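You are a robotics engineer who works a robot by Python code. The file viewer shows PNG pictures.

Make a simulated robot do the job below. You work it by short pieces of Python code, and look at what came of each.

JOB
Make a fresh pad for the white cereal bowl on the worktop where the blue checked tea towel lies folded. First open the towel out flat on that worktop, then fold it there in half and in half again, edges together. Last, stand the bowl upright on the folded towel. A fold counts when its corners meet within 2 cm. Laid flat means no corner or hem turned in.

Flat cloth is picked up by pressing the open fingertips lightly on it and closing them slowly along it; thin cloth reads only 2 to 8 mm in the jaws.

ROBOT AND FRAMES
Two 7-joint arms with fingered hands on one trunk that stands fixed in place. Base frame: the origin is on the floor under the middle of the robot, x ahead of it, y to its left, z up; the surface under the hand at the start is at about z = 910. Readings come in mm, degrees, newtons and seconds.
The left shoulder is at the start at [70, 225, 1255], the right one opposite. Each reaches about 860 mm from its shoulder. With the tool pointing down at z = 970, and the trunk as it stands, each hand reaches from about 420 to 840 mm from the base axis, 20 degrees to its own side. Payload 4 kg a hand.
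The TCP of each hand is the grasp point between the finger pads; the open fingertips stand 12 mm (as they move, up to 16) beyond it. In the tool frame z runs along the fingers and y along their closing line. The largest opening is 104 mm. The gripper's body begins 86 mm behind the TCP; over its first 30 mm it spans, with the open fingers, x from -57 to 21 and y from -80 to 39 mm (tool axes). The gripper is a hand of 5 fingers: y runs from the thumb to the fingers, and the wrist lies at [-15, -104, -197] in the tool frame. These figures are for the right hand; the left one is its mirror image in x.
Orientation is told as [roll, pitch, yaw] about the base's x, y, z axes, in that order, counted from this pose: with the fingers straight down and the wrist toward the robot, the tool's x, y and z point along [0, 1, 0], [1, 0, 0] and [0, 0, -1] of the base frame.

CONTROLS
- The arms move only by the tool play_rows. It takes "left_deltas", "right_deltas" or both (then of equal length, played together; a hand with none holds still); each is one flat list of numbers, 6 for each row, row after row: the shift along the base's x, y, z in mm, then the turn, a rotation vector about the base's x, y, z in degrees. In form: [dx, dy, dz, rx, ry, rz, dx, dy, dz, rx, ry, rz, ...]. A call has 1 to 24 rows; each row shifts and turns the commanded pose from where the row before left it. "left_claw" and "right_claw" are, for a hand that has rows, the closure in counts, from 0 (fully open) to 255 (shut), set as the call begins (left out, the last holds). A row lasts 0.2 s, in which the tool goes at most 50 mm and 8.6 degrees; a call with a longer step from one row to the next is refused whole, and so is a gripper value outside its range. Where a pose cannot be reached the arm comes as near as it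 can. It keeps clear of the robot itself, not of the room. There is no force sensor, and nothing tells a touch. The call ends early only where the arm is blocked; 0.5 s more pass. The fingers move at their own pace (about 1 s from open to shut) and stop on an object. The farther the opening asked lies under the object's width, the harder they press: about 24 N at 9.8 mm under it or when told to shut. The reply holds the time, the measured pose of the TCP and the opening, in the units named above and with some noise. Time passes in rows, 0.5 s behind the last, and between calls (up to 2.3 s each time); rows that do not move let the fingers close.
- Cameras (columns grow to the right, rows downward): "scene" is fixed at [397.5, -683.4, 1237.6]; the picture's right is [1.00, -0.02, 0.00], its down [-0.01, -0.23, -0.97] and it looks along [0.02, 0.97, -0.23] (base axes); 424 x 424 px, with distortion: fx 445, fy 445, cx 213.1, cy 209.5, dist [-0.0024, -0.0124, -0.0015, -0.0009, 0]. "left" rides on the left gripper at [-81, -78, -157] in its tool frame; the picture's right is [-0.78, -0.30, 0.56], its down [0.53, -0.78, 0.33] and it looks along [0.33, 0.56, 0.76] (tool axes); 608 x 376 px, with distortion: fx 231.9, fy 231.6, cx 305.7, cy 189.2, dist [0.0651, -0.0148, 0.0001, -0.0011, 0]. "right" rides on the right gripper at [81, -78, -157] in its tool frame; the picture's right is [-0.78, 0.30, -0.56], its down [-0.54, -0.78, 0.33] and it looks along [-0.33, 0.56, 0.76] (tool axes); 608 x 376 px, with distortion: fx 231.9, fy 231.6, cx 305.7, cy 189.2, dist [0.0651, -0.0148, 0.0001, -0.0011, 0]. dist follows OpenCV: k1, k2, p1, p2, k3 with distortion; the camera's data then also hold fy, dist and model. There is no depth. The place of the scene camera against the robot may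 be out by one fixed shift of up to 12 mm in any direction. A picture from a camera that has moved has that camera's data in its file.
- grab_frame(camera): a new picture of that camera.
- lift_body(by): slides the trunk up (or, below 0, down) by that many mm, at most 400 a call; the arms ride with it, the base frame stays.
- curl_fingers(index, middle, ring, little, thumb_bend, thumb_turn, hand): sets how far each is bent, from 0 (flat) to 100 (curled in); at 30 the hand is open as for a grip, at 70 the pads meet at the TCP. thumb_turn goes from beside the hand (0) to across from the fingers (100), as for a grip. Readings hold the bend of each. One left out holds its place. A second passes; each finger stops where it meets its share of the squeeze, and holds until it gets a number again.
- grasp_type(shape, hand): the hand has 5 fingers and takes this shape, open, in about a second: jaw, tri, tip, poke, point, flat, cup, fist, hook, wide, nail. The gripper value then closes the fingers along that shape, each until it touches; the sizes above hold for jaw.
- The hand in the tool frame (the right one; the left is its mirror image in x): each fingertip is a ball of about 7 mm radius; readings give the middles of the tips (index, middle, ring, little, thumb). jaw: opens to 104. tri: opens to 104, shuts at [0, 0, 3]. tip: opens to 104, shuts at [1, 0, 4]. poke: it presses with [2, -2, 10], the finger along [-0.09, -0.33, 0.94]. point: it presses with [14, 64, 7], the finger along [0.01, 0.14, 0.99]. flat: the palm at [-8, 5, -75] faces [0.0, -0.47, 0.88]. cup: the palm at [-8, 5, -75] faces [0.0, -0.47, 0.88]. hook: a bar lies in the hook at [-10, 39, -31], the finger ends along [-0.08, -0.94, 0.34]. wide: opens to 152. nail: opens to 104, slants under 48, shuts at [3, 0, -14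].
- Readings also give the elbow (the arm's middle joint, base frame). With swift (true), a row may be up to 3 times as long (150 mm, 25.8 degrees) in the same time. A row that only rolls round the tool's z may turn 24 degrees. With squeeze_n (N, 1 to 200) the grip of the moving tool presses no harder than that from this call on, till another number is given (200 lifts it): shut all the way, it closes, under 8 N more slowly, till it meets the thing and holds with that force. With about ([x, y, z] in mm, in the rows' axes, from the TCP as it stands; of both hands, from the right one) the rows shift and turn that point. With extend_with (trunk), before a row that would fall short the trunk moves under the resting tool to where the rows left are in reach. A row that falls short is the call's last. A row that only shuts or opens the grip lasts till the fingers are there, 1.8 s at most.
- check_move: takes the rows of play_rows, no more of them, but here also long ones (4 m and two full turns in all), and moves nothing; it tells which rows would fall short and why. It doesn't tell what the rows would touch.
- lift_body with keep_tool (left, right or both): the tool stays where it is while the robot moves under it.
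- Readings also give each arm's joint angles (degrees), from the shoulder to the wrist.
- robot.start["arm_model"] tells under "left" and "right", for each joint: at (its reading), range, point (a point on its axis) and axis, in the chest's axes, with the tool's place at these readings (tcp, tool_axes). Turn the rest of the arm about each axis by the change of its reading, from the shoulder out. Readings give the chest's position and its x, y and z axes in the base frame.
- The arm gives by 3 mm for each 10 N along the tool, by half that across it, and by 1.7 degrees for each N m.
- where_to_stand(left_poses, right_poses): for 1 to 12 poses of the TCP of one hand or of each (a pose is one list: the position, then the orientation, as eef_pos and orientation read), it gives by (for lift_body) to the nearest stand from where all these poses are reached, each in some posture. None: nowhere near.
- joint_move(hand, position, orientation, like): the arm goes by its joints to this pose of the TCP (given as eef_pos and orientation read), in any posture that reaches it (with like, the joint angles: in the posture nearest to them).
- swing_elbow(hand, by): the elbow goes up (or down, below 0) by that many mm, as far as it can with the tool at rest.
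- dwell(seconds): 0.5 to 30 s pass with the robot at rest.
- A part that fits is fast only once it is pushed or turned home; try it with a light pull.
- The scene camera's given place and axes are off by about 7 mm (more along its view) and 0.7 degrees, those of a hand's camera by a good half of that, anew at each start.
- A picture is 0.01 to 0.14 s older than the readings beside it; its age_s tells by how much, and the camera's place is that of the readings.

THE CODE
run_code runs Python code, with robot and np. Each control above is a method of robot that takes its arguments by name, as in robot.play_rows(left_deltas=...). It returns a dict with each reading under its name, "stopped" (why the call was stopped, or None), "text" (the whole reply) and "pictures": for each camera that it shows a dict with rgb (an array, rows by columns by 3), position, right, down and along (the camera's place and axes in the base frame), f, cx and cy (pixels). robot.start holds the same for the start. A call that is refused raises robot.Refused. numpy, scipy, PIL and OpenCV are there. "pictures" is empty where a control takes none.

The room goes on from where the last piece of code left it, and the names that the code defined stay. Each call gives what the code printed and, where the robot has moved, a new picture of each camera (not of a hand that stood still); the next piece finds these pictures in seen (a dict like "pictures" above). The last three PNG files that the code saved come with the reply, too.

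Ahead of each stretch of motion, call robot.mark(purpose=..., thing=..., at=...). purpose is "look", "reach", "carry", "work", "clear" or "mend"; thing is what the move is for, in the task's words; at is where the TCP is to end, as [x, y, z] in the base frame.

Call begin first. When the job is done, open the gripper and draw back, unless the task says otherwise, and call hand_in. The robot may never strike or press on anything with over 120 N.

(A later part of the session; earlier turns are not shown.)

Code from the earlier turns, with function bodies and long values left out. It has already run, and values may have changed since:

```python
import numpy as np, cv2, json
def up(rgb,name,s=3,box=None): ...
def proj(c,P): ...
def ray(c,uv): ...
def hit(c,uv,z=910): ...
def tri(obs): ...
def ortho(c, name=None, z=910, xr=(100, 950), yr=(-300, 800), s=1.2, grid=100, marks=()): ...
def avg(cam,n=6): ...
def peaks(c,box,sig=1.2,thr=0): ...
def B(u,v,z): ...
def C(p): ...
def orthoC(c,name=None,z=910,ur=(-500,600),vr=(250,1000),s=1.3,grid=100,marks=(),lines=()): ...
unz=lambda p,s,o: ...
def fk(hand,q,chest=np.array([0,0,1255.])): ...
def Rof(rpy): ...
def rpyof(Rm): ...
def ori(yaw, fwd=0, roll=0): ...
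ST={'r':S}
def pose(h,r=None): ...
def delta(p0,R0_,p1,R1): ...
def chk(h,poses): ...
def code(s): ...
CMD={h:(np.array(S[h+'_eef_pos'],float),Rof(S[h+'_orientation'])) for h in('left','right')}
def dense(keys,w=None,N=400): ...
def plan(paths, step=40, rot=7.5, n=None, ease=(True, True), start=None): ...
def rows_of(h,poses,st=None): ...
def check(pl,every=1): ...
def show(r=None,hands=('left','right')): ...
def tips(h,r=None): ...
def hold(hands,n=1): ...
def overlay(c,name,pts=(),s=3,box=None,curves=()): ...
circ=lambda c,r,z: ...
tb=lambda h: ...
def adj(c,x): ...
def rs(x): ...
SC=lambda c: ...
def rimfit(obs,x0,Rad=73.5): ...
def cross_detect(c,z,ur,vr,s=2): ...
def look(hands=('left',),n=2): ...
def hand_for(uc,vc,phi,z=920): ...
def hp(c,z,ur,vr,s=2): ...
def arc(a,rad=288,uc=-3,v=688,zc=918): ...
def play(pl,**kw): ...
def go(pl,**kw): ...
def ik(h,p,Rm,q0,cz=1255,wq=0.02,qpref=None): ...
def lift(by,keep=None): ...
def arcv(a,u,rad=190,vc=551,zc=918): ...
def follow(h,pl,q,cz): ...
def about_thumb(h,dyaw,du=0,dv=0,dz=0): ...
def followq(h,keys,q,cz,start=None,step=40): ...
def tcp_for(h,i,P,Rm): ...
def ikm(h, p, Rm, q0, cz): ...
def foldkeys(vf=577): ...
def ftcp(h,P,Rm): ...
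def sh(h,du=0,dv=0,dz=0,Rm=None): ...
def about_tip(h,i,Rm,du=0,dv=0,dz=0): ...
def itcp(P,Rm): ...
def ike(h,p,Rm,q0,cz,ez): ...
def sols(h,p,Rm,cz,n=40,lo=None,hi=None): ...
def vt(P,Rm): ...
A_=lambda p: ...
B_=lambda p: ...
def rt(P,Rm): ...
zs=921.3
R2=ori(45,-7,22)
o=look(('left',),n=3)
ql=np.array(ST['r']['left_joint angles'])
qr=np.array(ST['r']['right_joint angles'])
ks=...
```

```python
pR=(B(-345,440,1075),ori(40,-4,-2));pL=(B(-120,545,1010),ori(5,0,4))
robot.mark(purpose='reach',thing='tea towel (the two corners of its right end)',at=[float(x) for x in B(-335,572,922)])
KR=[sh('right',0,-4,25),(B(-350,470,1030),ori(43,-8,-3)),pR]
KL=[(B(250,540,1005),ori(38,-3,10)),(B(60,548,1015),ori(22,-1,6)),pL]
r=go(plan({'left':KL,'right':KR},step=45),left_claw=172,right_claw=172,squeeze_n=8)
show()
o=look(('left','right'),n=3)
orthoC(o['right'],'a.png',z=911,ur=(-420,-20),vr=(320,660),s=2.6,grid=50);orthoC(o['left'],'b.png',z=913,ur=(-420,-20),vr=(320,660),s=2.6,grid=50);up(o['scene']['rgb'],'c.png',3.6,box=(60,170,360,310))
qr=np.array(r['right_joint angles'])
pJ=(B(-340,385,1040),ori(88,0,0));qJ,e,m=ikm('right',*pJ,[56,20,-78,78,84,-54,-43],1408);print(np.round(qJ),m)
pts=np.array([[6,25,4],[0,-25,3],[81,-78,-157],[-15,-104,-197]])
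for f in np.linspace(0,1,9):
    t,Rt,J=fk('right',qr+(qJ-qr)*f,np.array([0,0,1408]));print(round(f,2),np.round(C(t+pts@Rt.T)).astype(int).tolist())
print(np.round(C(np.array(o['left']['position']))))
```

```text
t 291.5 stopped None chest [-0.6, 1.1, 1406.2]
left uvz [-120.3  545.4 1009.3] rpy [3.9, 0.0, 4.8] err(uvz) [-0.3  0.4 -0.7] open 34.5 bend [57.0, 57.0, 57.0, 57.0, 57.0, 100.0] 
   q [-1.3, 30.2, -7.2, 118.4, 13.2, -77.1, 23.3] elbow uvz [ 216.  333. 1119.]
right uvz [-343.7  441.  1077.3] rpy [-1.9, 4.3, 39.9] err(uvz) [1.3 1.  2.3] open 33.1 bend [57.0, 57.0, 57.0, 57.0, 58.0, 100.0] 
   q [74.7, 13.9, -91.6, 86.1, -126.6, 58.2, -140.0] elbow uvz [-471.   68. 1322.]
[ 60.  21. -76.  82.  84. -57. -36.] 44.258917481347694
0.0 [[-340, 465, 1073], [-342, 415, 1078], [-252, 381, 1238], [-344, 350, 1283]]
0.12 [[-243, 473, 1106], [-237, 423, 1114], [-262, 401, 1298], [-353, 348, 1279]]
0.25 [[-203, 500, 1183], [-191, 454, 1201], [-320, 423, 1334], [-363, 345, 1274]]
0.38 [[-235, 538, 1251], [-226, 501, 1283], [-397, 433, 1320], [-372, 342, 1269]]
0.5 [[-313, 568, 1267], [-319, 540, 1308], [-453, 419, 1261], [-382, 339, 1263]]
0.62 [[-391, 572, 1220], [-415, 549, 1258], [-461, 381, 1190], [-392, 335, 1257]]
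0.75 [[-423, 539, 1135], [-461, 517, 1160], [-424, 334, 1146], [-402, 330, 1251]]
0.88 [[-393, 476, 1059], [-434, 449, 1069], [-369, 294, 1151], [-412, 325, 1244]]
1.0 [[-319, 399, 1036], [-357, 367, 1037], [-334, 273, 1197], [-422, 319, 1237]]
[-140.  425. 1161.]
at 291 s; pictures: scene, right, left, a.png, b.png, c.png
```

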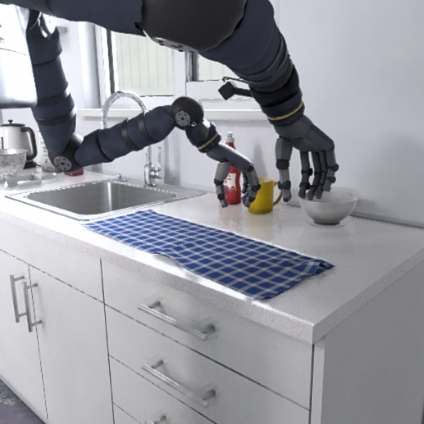

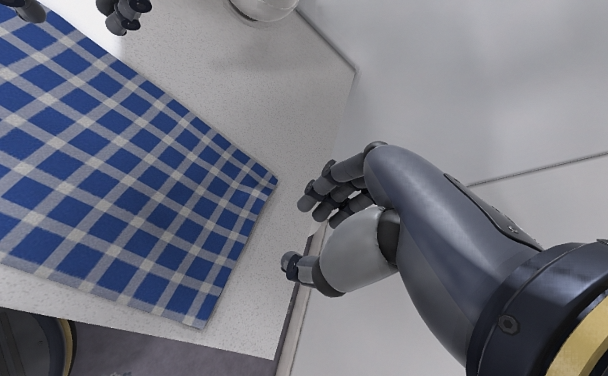

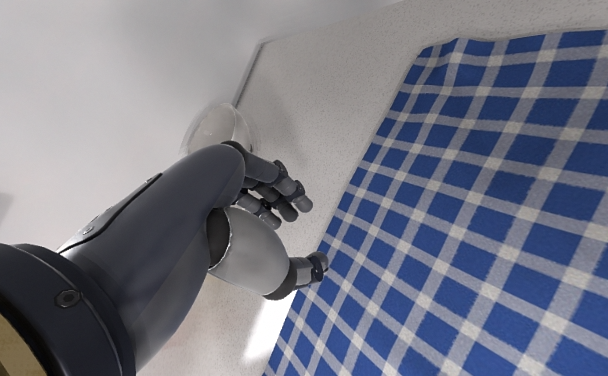

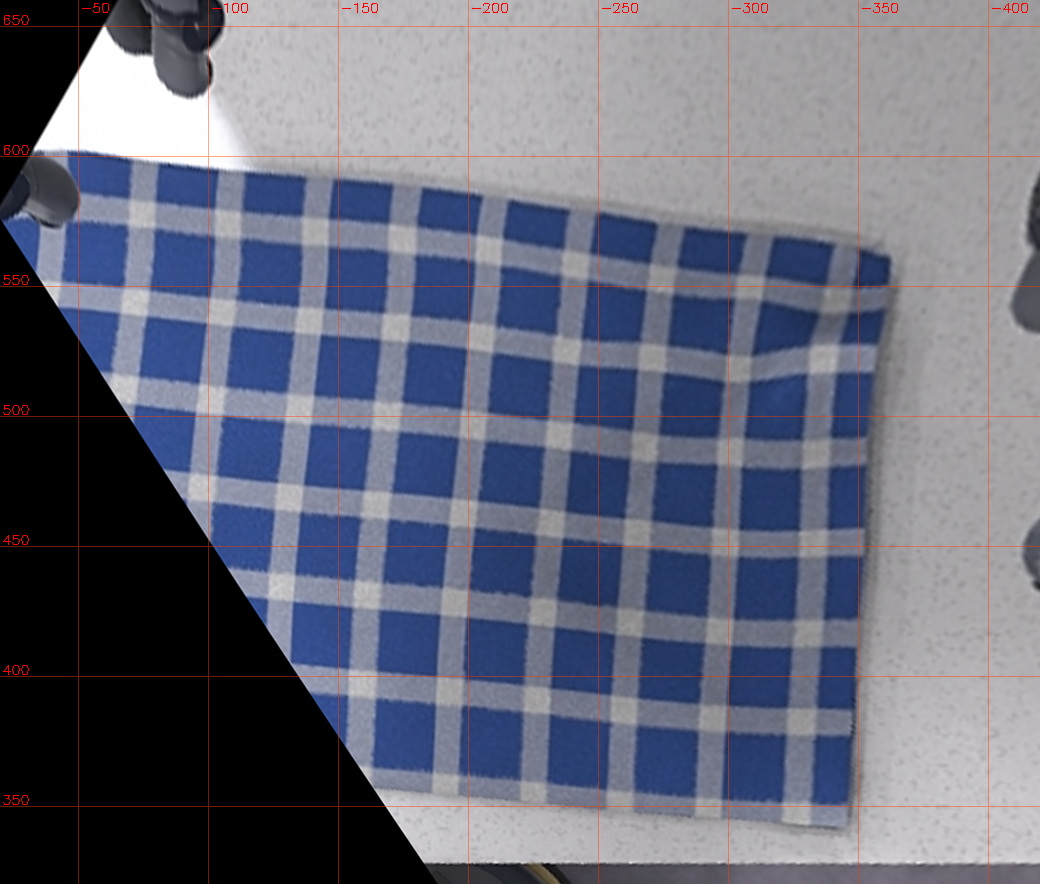

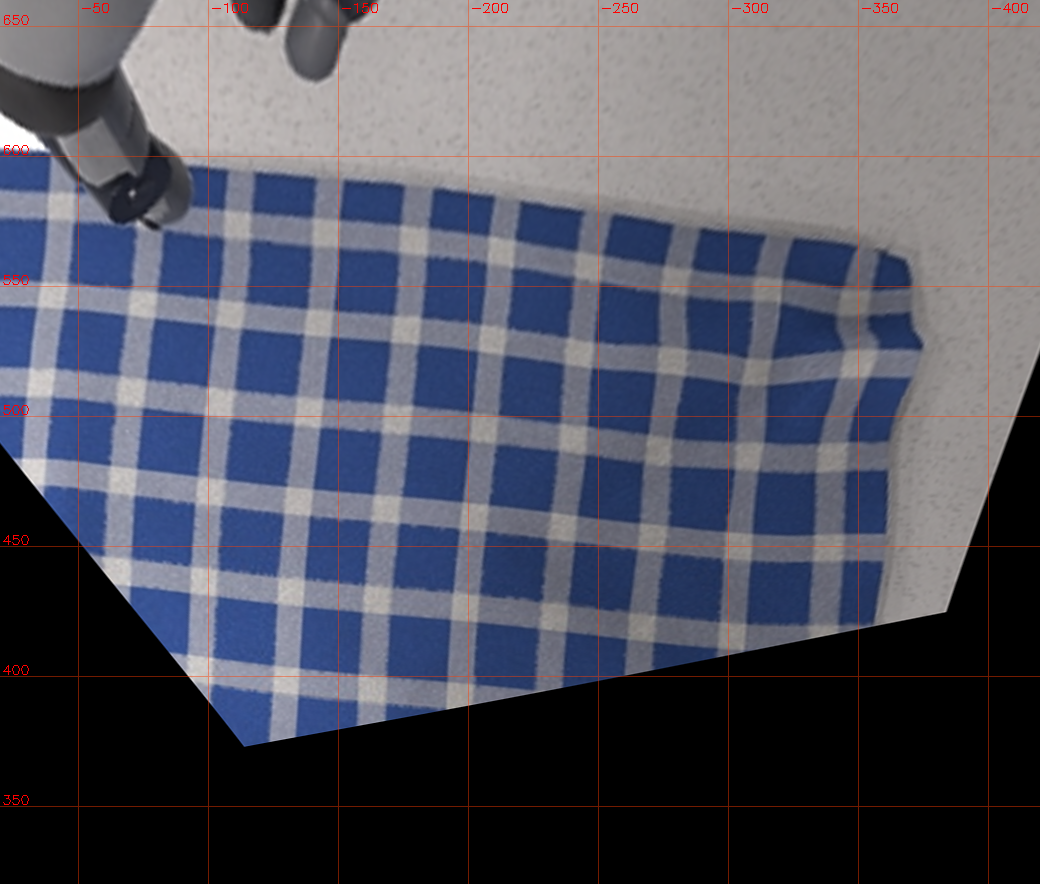

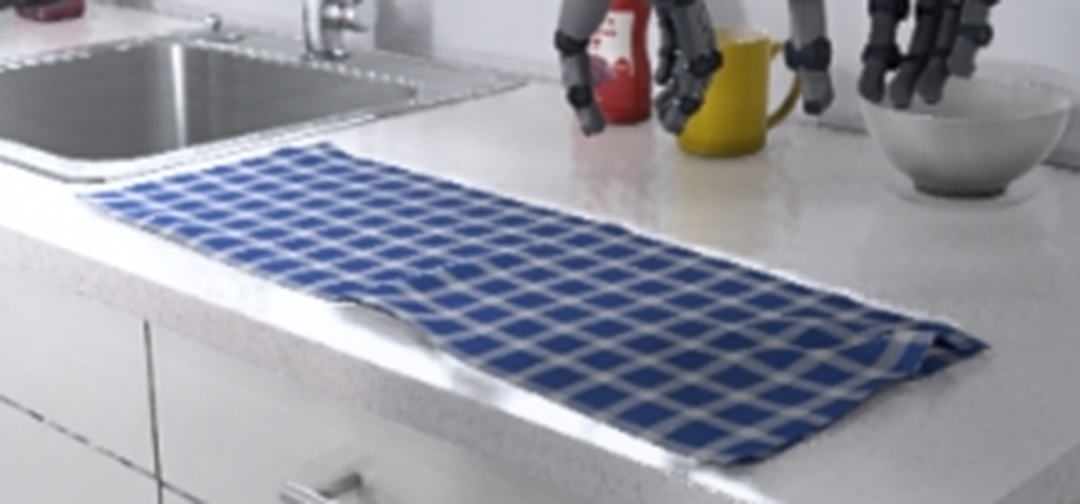

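```python
RRp=ori(86,0,-2);RLp=ori(-4,0,2)
pRp=np.array([-322.7,368.5]);pLp=np.array([-331,531.3])
pJ=(B(*pRp,1000),RRp);qJ,e,m=ikm('right',*pJ,[56,20,-78,78,84,-54,-43],1408);print(np.round(qJ),m)
robot.mark(purpose='reach',thing='tea towel (near corner of its right end)',at=[float(x) for x in B(*pRp,922)])
r=robot.joint_move(hand='right',position=[float(x) for x in pJ[0]],orientation=[float(x) for x in rpyof(RRp)],like=[float(x) for x in qJ]);ST['r']=r;CMD['right']=pJ
show()
pin={'left':[(B(-290,535,965),RLp),(B(*pLp,934),RLp),(B(*pLp,921),RLp)],'right':[(B(*pRp,965),RRp),(B(*pRp,934),RRp),(B(*pRp,919),RRp)]}
K1={'left':[(B(-342,533,1000),ori(-8,0,1)),(B(-385,545,1130),ori(-16,0,0)),(B(-415,553,1240),ori(-24,0,0))],
    'right':[(B(-334,370,1000),ori(90,0,-1)),(B(-380,380,1130),ori(100,0,0)),(B(-412,388,1240),ori(110,0,0))]}
K2={'left':[(B(-320,558,1225),ori(-28,0,0)),(B(-235,560,1185),ori(-32,0,0)),(B(-130,562,1050),ori(-42,0,0)),(B(-50,563,945),ori(-50,0,0))],
    'right':[(B(-320,393,1225),ori(115,0,0)),(B(-235,395,1185),ori(119,0,0)),(B(-130,397,1050),ori(126,0,0)),(B(-50,398,945),ori(130,0,0))]}
pl=plan({h:pin[h]+K1[h]+K2[h] for h in pin},step=60);print(len(pl['left']),check(pl)[:500])
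o=look(('left','right'),n=2)
orthoC(o['right'],'a.png',z=911,ur=(-420,-20),vr=(320,660),s=2.6,grid=50);up(o['scene']['rgb'],'c.png',2.4)
```

```text
[ 55.  23. -79.  87.  75. -51. -31.] 45.89439917357602
t 296.4 stopped None chest [1.0, -0.3, 1407.1]
left uvz [-118.4  544.5 1009.3] rpy [3.8, -0.2, 5.0] err(uvz) [ 1.6 -0.5 -0.7] open 34.5 bend [57.0, 57.0, 57.0, 57.0, 57.0, 100.0] 
   q [-1.5, 30.2, -7.2, 118.2, 13.2, -76.8, 23.3] elbow uvz [ 217.  332. 1120.]
right uvz [-322.7  370.3 1000. ] rpy [-1.8, -0.1, 85.9] err(uvz) [0.  1.8 0. ] open 33.1 bend [57.0, 57.0, 57.0, 57.0, 58.0, 100.0] 
   q [54.2, 22.7, -76.7, 86.4, 74.5, -52.6, -31.9] elbow uvz [-468.   -4. 1229.]
21 every row is in reach
left fingertips at the last pose, as now bent (base frame): [[445.0, 341.0, 940.0], [458.0, 352.0, 940.0], [470.0, 362.0, 944.0], [484.0, 370.0, 956.0], [418.0, 383.0, 941.0]]
right fingertips at the last pose, as now bent (base frame): [[297.0, 261.0, 941.0], [310.0, 272.0, 941.0], [321.0, 283.0, 945.0], [333.0, 294.0, 957.0], [333.0, 227.0, 941.0]]
at 296 s; pictures: scene, right, a.png, c.png
```

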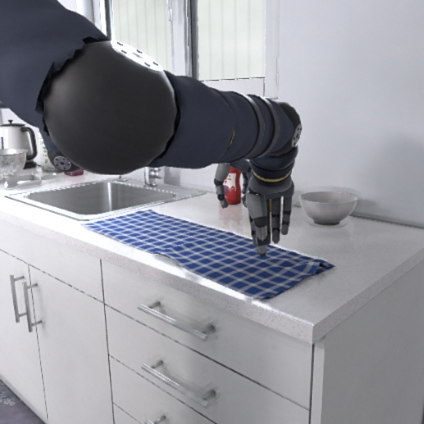

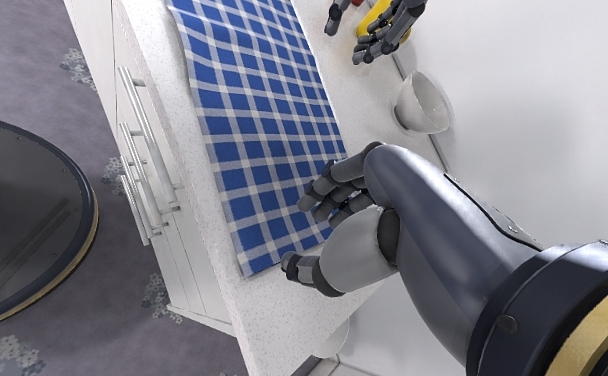

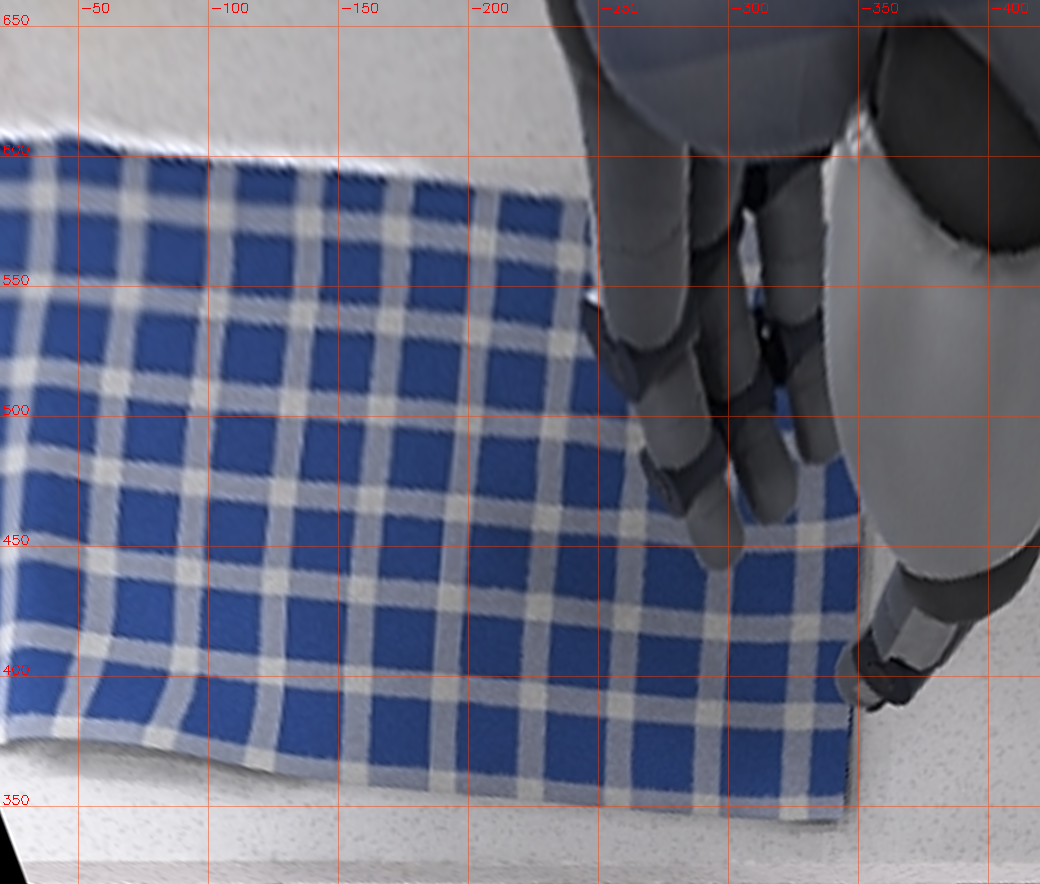

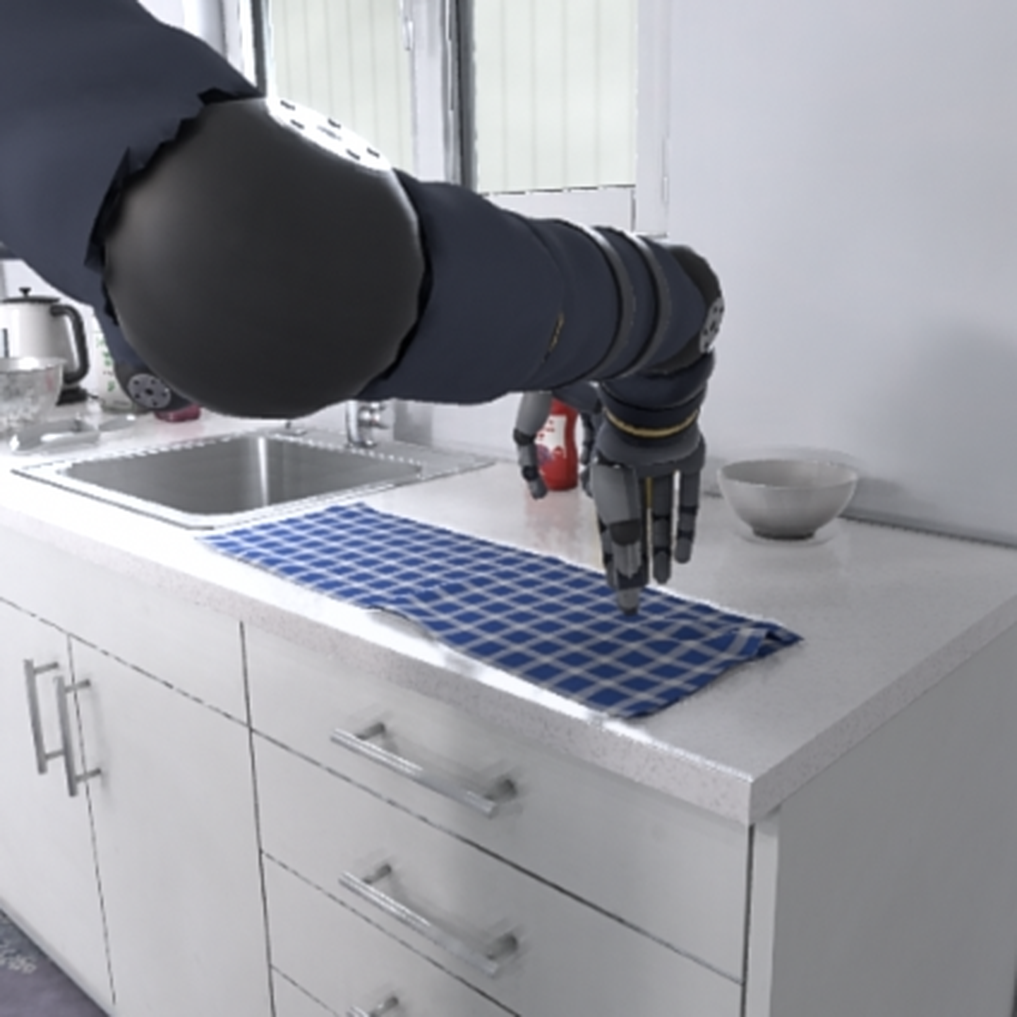

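```python
robot.mark(purpose='reach',thing='tea towel (the two corners of its right end)',at=[float(x) for x in B(*pLp,922)])
r=go(plan({'left':[(B(-290,536,972),RLp),(B(*pLp,932),RLp)],'right':[(B(*pRp,950),RRp),(B(*pRp,930),RRp)]},step=35))
show();print(np.round(tips('left'),1));print(np.round(tips('right'),1))
o=look(('left','right'),n=3)
up(o['left']['rgb'],'a.png',5,box=(220,150,420,320));up(o['right']['rgb'],'b.png',5,box=(190,150,390,320));up(o['scene']['rgb'],'c.png',8,box=(230,215,360,315))
```

```text
t 298.7 stopped None chest [1.1, -0.1, 1407.0]
left uvz [-328.5  533.   929.5] rpy [2.2, 0.0, -3.8] err(uvz) [ 2.5  1.7 -2.5] open 34.5 bend [57.0, 57.0, 57.0, 57.0, 57.0, 100.0] 
   q [24.7, 12.3, -29.4, 78.3, 5.5, -61.3, 24.5] elbow uvz [  46.  357. 1118.]
right uvz [-321.4  368.5  929.2] rpy [-1.9, -0.1, 86.0] err(uvz) [ 1.3 -0.  -0.8] open 33.1 bend [57.0, 57.0, 57.0, 57.0, 58.0, 100.0] 
   q [48.7, 19.4, -77.8, 76.9, 74.4, -46.8, -40.1] elbow uvz [-443.   -2. 1202.]
[[-350.5  544.5  925.6]
 [-338.6  557.2  925.2]
 [-328.7  568.8  930.6]
 [-320.9  582.6  943. ]
 [-309.8  516.9  926.6]]
[[-301.8  382.5  925.4]
 [-314.4  394.3  926.4]
 [-325.7  405.4  930.4]
 [-336.2  416.3  942.5]
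 [-338.2  349.3  924.4]]
at 299 s; pictures: scene, right, left, a.png, b.png, c.png
```

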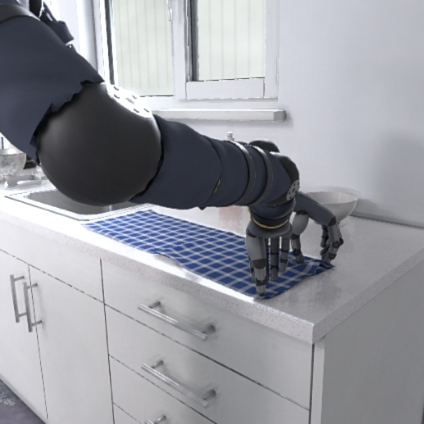

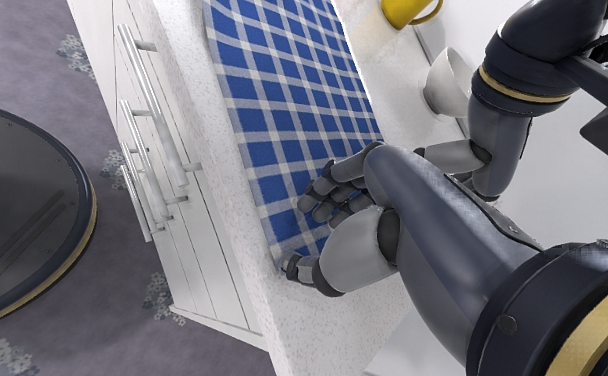

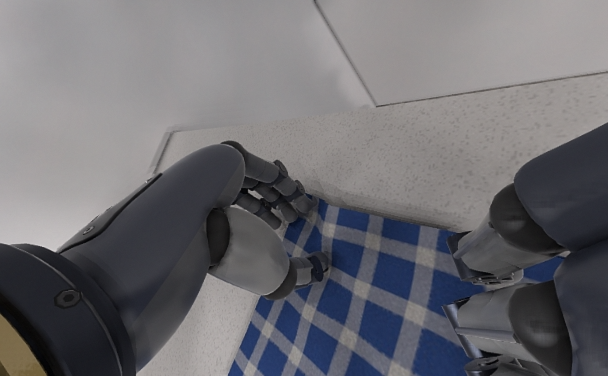

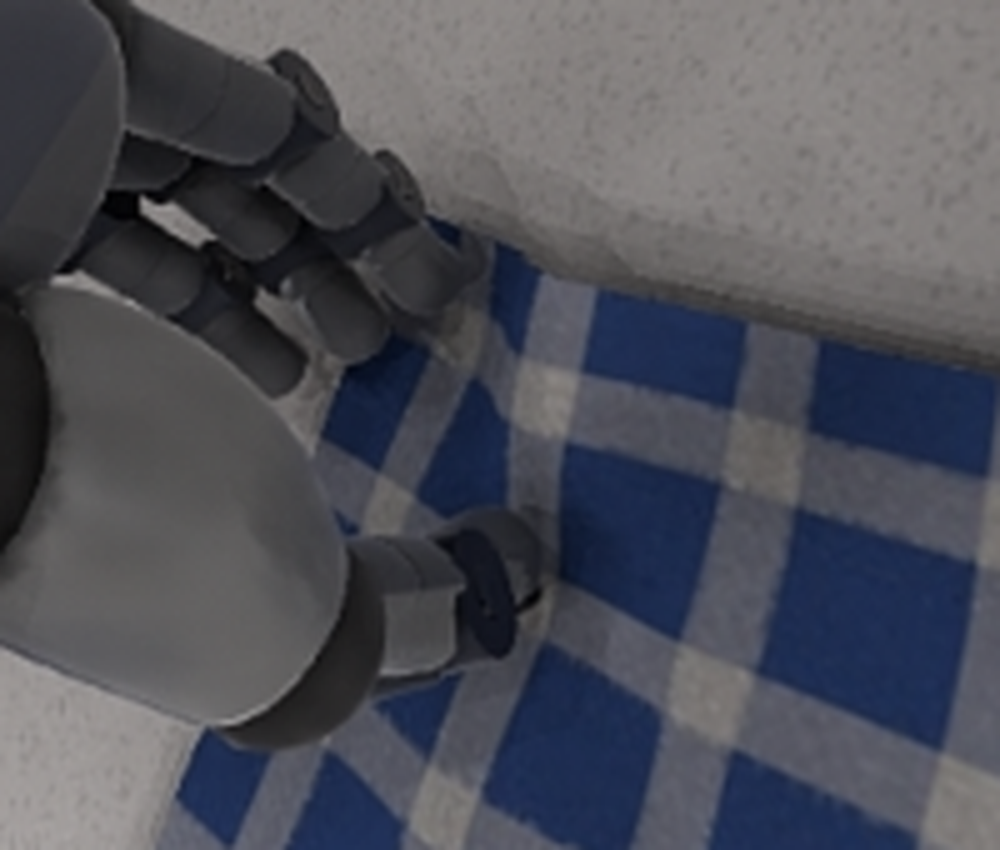

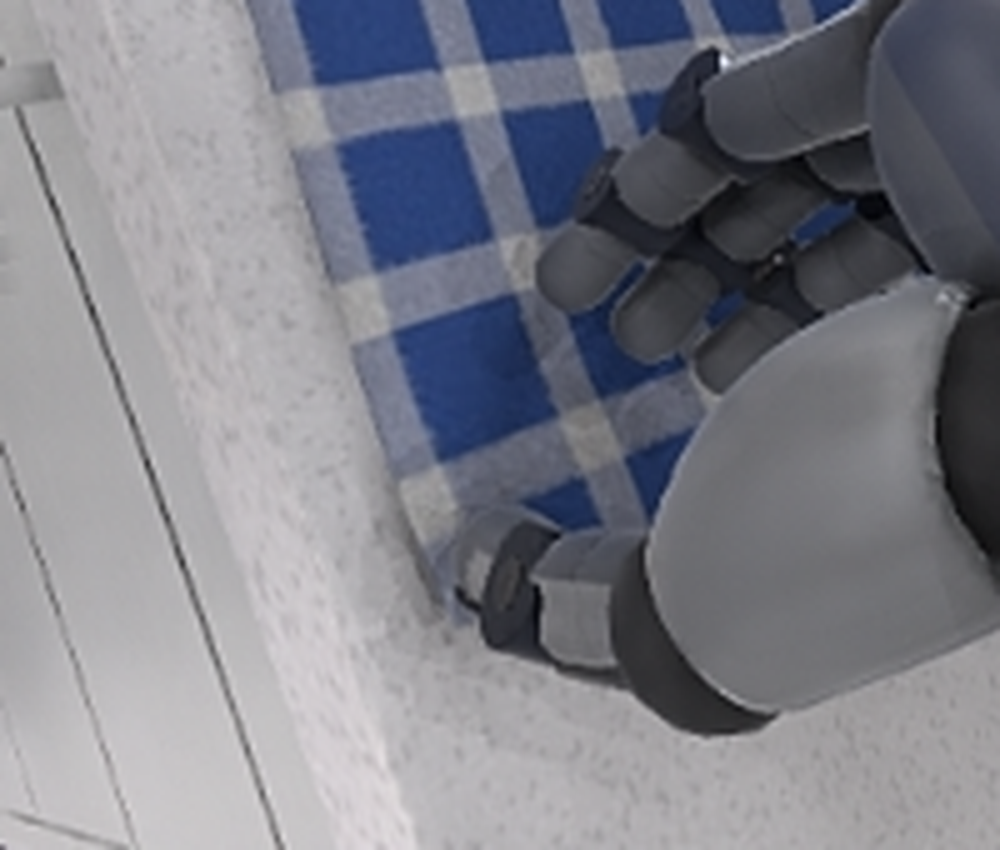

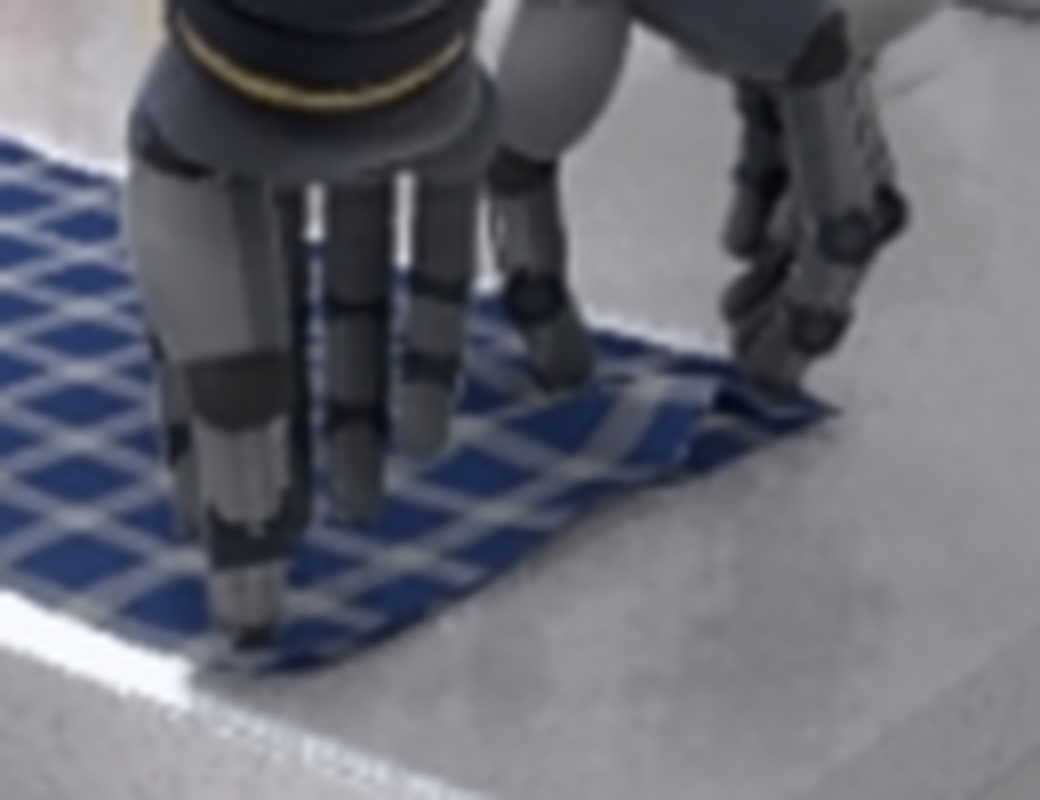

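```python
zl,zr=923.2,920.6
for it in range(4):
    r=play(plan({'left':[(B(*pLp,zl),RLp)],'right':[(B(pRp[0]+.5,pRp[1]+1,zr),RRp)]},n=2 if it==0 else 1))
    el=C(pose('left')[0]-CMD['left'][0])[2];er=C(pose('right')[0]-CMD['right'][0])[2]
    print(round(zl,1),round(zr,1),round(el,1),round(er,1),np.round(tips('left')[:,2],1),np.round(tips('right')[:,2],1),r['left_orientation'],r['right_orientation'])
    okl=el>-0.3;okr=er>1.8
    if okl and okr: break
    if not okl: zl-=1.3
    if not okr: zr-=1.3
show()
```

```text
923.2 920.6 0.0 1.9 [919.5 919.1 924.4 936.8 920.1] [918.6 919.8 923.8 935.9 919. ] [2.0, -0.4, -3.8] [-2.1, -0.1, 85.9]
t 299.5 stopped None chest [0.2, -0.7, 1407.5]
left uvz [-329.   532.2  923.2] rpy [2.0, -0.4, -3.8] err(uvz) [2.  0.9 0. ] open 34.6 bend [57.0, 57.0, 57.0, 57.0, 57.0, 100.0] 
   q [24.6, 11.9, -29.4, 77.1, 5.1, -59.8, 24.6] elbow uvz [  40.  358. 1118.]
right uvz [-321.1  369.5  922.5] rpy [-2.1, -0.1, 85.9] err(uvz) [ 1.1 -0.   1.9] open 35.8 bend [57.0, 57.0, 57.0, 57.0, 56.0, 100.0] 
   q [48.1, 18.7, -77.8, 75.3, 74.6, -46.1, -41.2] elbow uvz [-438.   -3. 1196.]
at 300 s; pictures: scene, right, left
```

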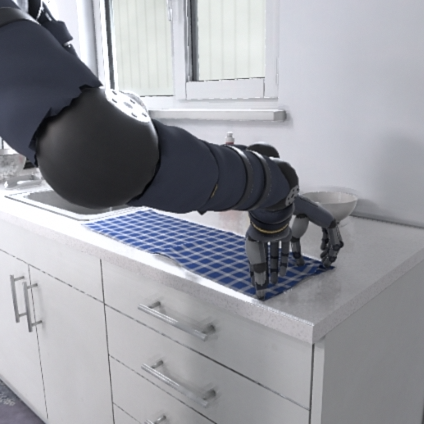

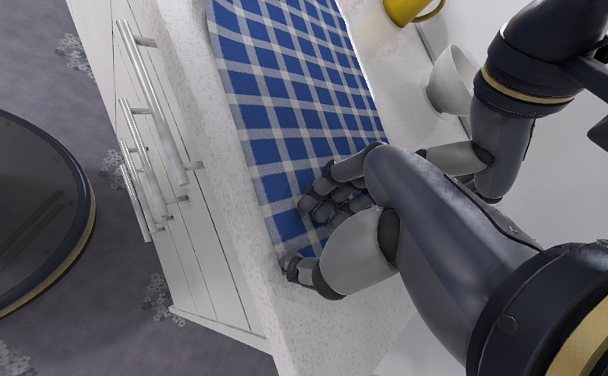

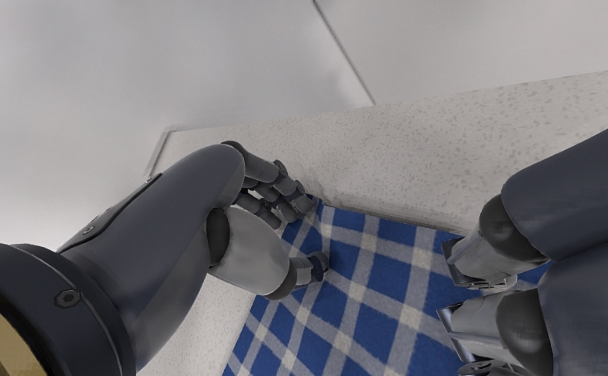

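```python
r=play({'left':[sh('left',dz=-1.6)],'right':[sh('right',dz=-1.0)]})
print(np.round(tips('left')[:,2],1),np.round(tips('right')[:,2],1),np.round(C(pose('left')[0]-CMD['left'][0]),1),np.round(C(pose('right')[0]-CMD['right'][0]),1))
r=play(hold(['left','right'],1),left_claw=255,right_claw=255,squeeze_n=8)
show();print(r['left_fingertips'],r['right_fingertips'])
o=look(('left','right'),n=2)
up(o['left']['rgb'],'a.png',5,box=(220,150,420,320));up(o['right']['rgb'],'b.png',5,box=(190,150,390,320));up(o['scene']['rgb'],'c.png',8,box=(230,215,360,315))
```

```text
[919.7 920.2 925.2 937.5 920.9] [917.8 918.6 923.2 936.  919.4] [1.  0.5 2.4] [3.3 0.7 2.4]
t 300.9 stopped None chest [0.2, -0.3, 1407.4]
left uvz [-331.5  533.3  924. ] rpy [1.9, -0.5, -3.8] err(uvz) [-0.5  2.   2.4] open 21.7 bend [62.0, 63.0, 64.0, 63.0, 61.0, 100.0] 
   q [24.7, 11.8, -29.4, 76.8, 5.1, -59.5, 24.6] elbow uvz [  44.  358. 1121.]
right uvz [-318.3  369.8  922. ] rpy [-2.1, -0.3, 86.1] err(uvz) [3.9 0.3 2.4] open 24.6 bend [64.0, 63.0, 64.0, 64.0, 63.0, 100.0] 
   q [47.9, 18.6, -77.7, 75.1, 74.8, -45.8, -41.6] elbow uvz [-438.   -1. 1195.]
[[-6.2, 17.6, 4.4], [11.2, 16.9, 4.1], [26.9, 16.1, 0.1], [43.2, 17.9, -12.1], [-0.9, -19.2, 2.9]] [[5.6, 17.3, 2.4], [-11.2, 16.9, 2.8], [-27.1, 14.8, 0.1], [-43.3, 16.8, -12.3], [1.3, -10.8, 0.9]]
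at 302 s; pictures: scene, right, left, a.png, b.png, c.png
```

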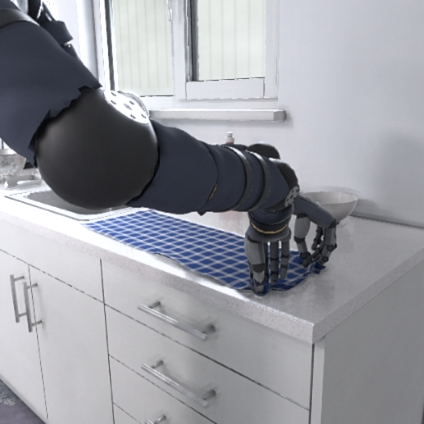

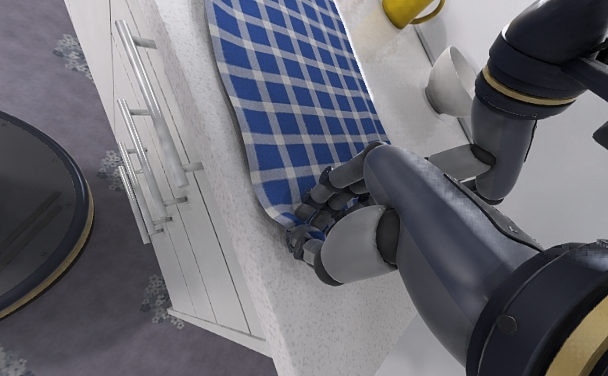

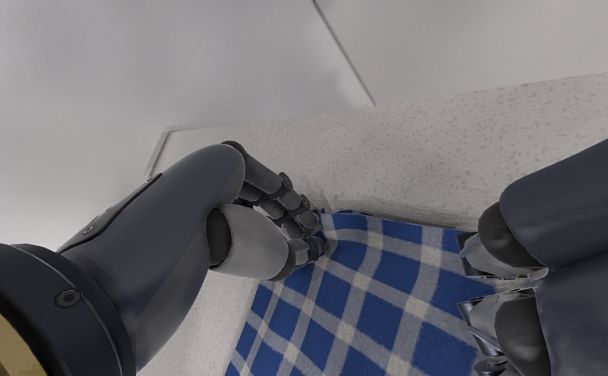

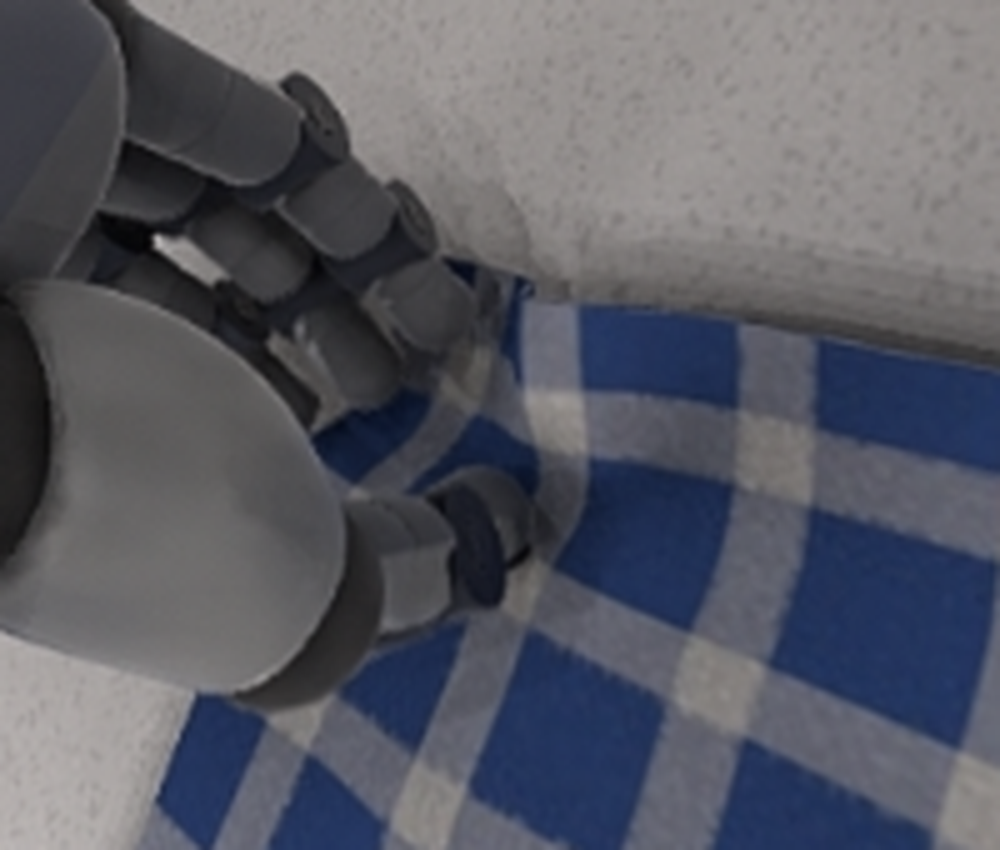

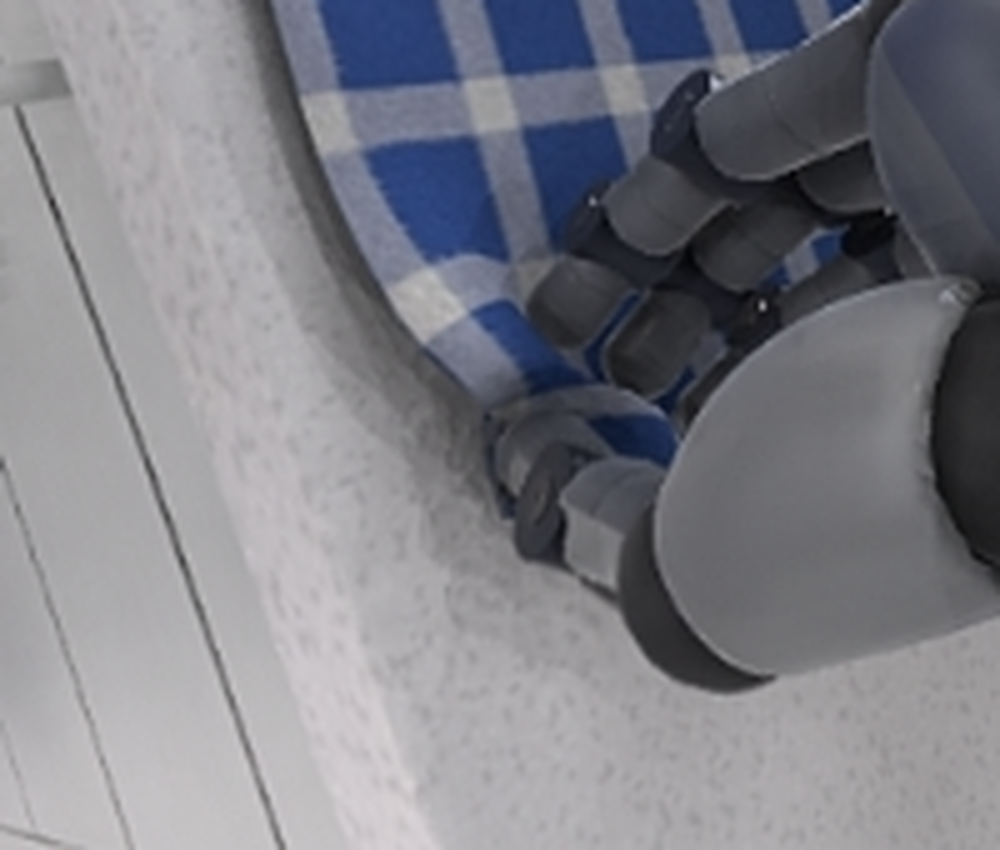

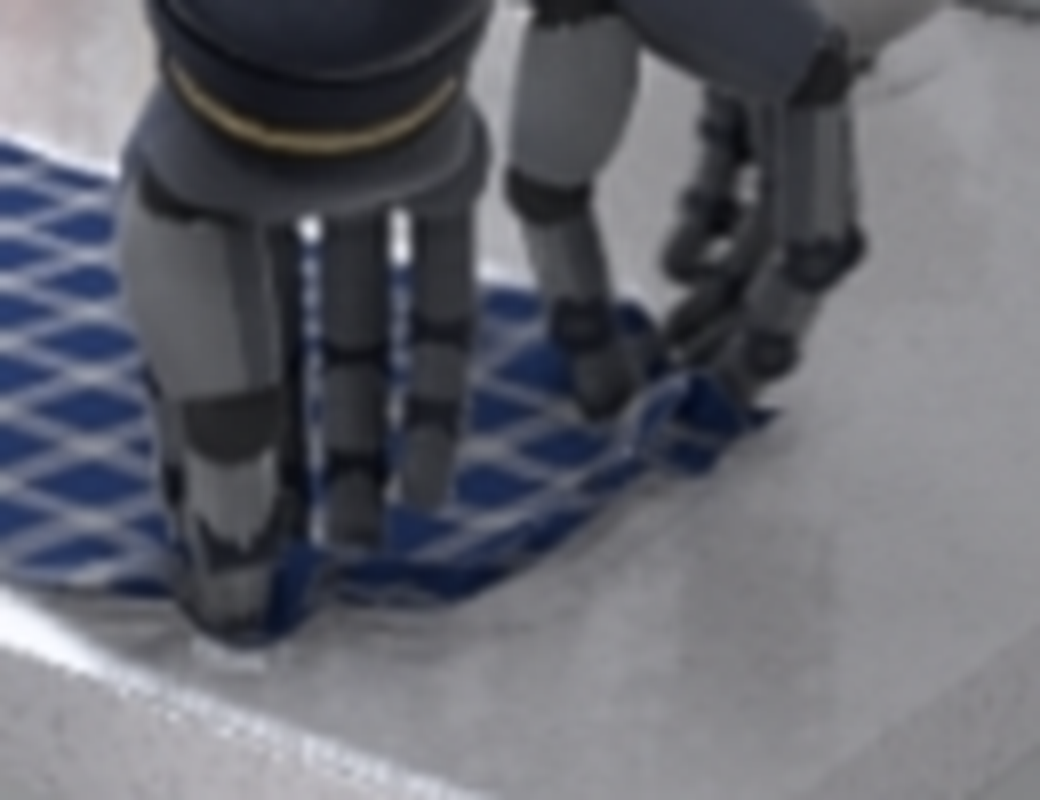

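```python
r=play({'left':[sh('left',dz=1.0)],'right':[sh('right',dz=0.3)]},left_claw=255,right_claw=255)
print(r['left_opening'],r['right_opening'])
r=ST['r']=robot.dwell(seconds=0.7)
show();print(r['left_fingertips'],r['right_fingertips'])
o=look(('left','right'),n=2)
up(o['left']['rgb'],'a.png',5,box=(220,150,420,320));up(o['right']['rgb'],'b.png',5,box=(190,150,390,320));up(o['scene']['rgb'],'c.png',8,box=(230,215,360,315))
```

```text
0.1 11.6
t 304.7 stopped None chest [0.3, -0.2, 1407.4]
left uvz [-329.9  533.4  923.3] rpy [1.9, -0.2, -3.8] err(uvz) [1.1 2.1 0.7] open 0.1 bend [71.0, 73.0, 72.0, 72.0, 69.0, 100.0] 
   q [24.7, 11.8, -29.4, 76.9, 5.1, -59.9, 24.6] elbow uvz [  43.  357. 1119.]
right uvz [-318.8  369.7  922.1] rpy [-2.0, -0.1, 86.1] err(uvz) [3.4 0.2 2.2] open 11.6 bend [70.0, 69.0, 70.0, 70.0, 66.0, 100.0] 
   q [48.0, 18.6, -77.7, 75.1, 74.8, -46.0, -41.7] elbow uvz [-438.   -1. 1195.]
[[-6.2, 1.5, 3.8], [10.8, -3.3, 1.1], [26.5, -0.6, -0.5], [43.3, 1.7, -11.9], [-1.4, -6.7, 2.1]] [[5.7, 10.2, 2.5], [-11.2, 11.3, 1.8], [-26.7, 8.8, 0.3], [-41.7, 9.9, -11.7], [1.7, -5.6, -0.1]]
at 305 s; pictures: scene, right, a.png, b.png, c.png
```

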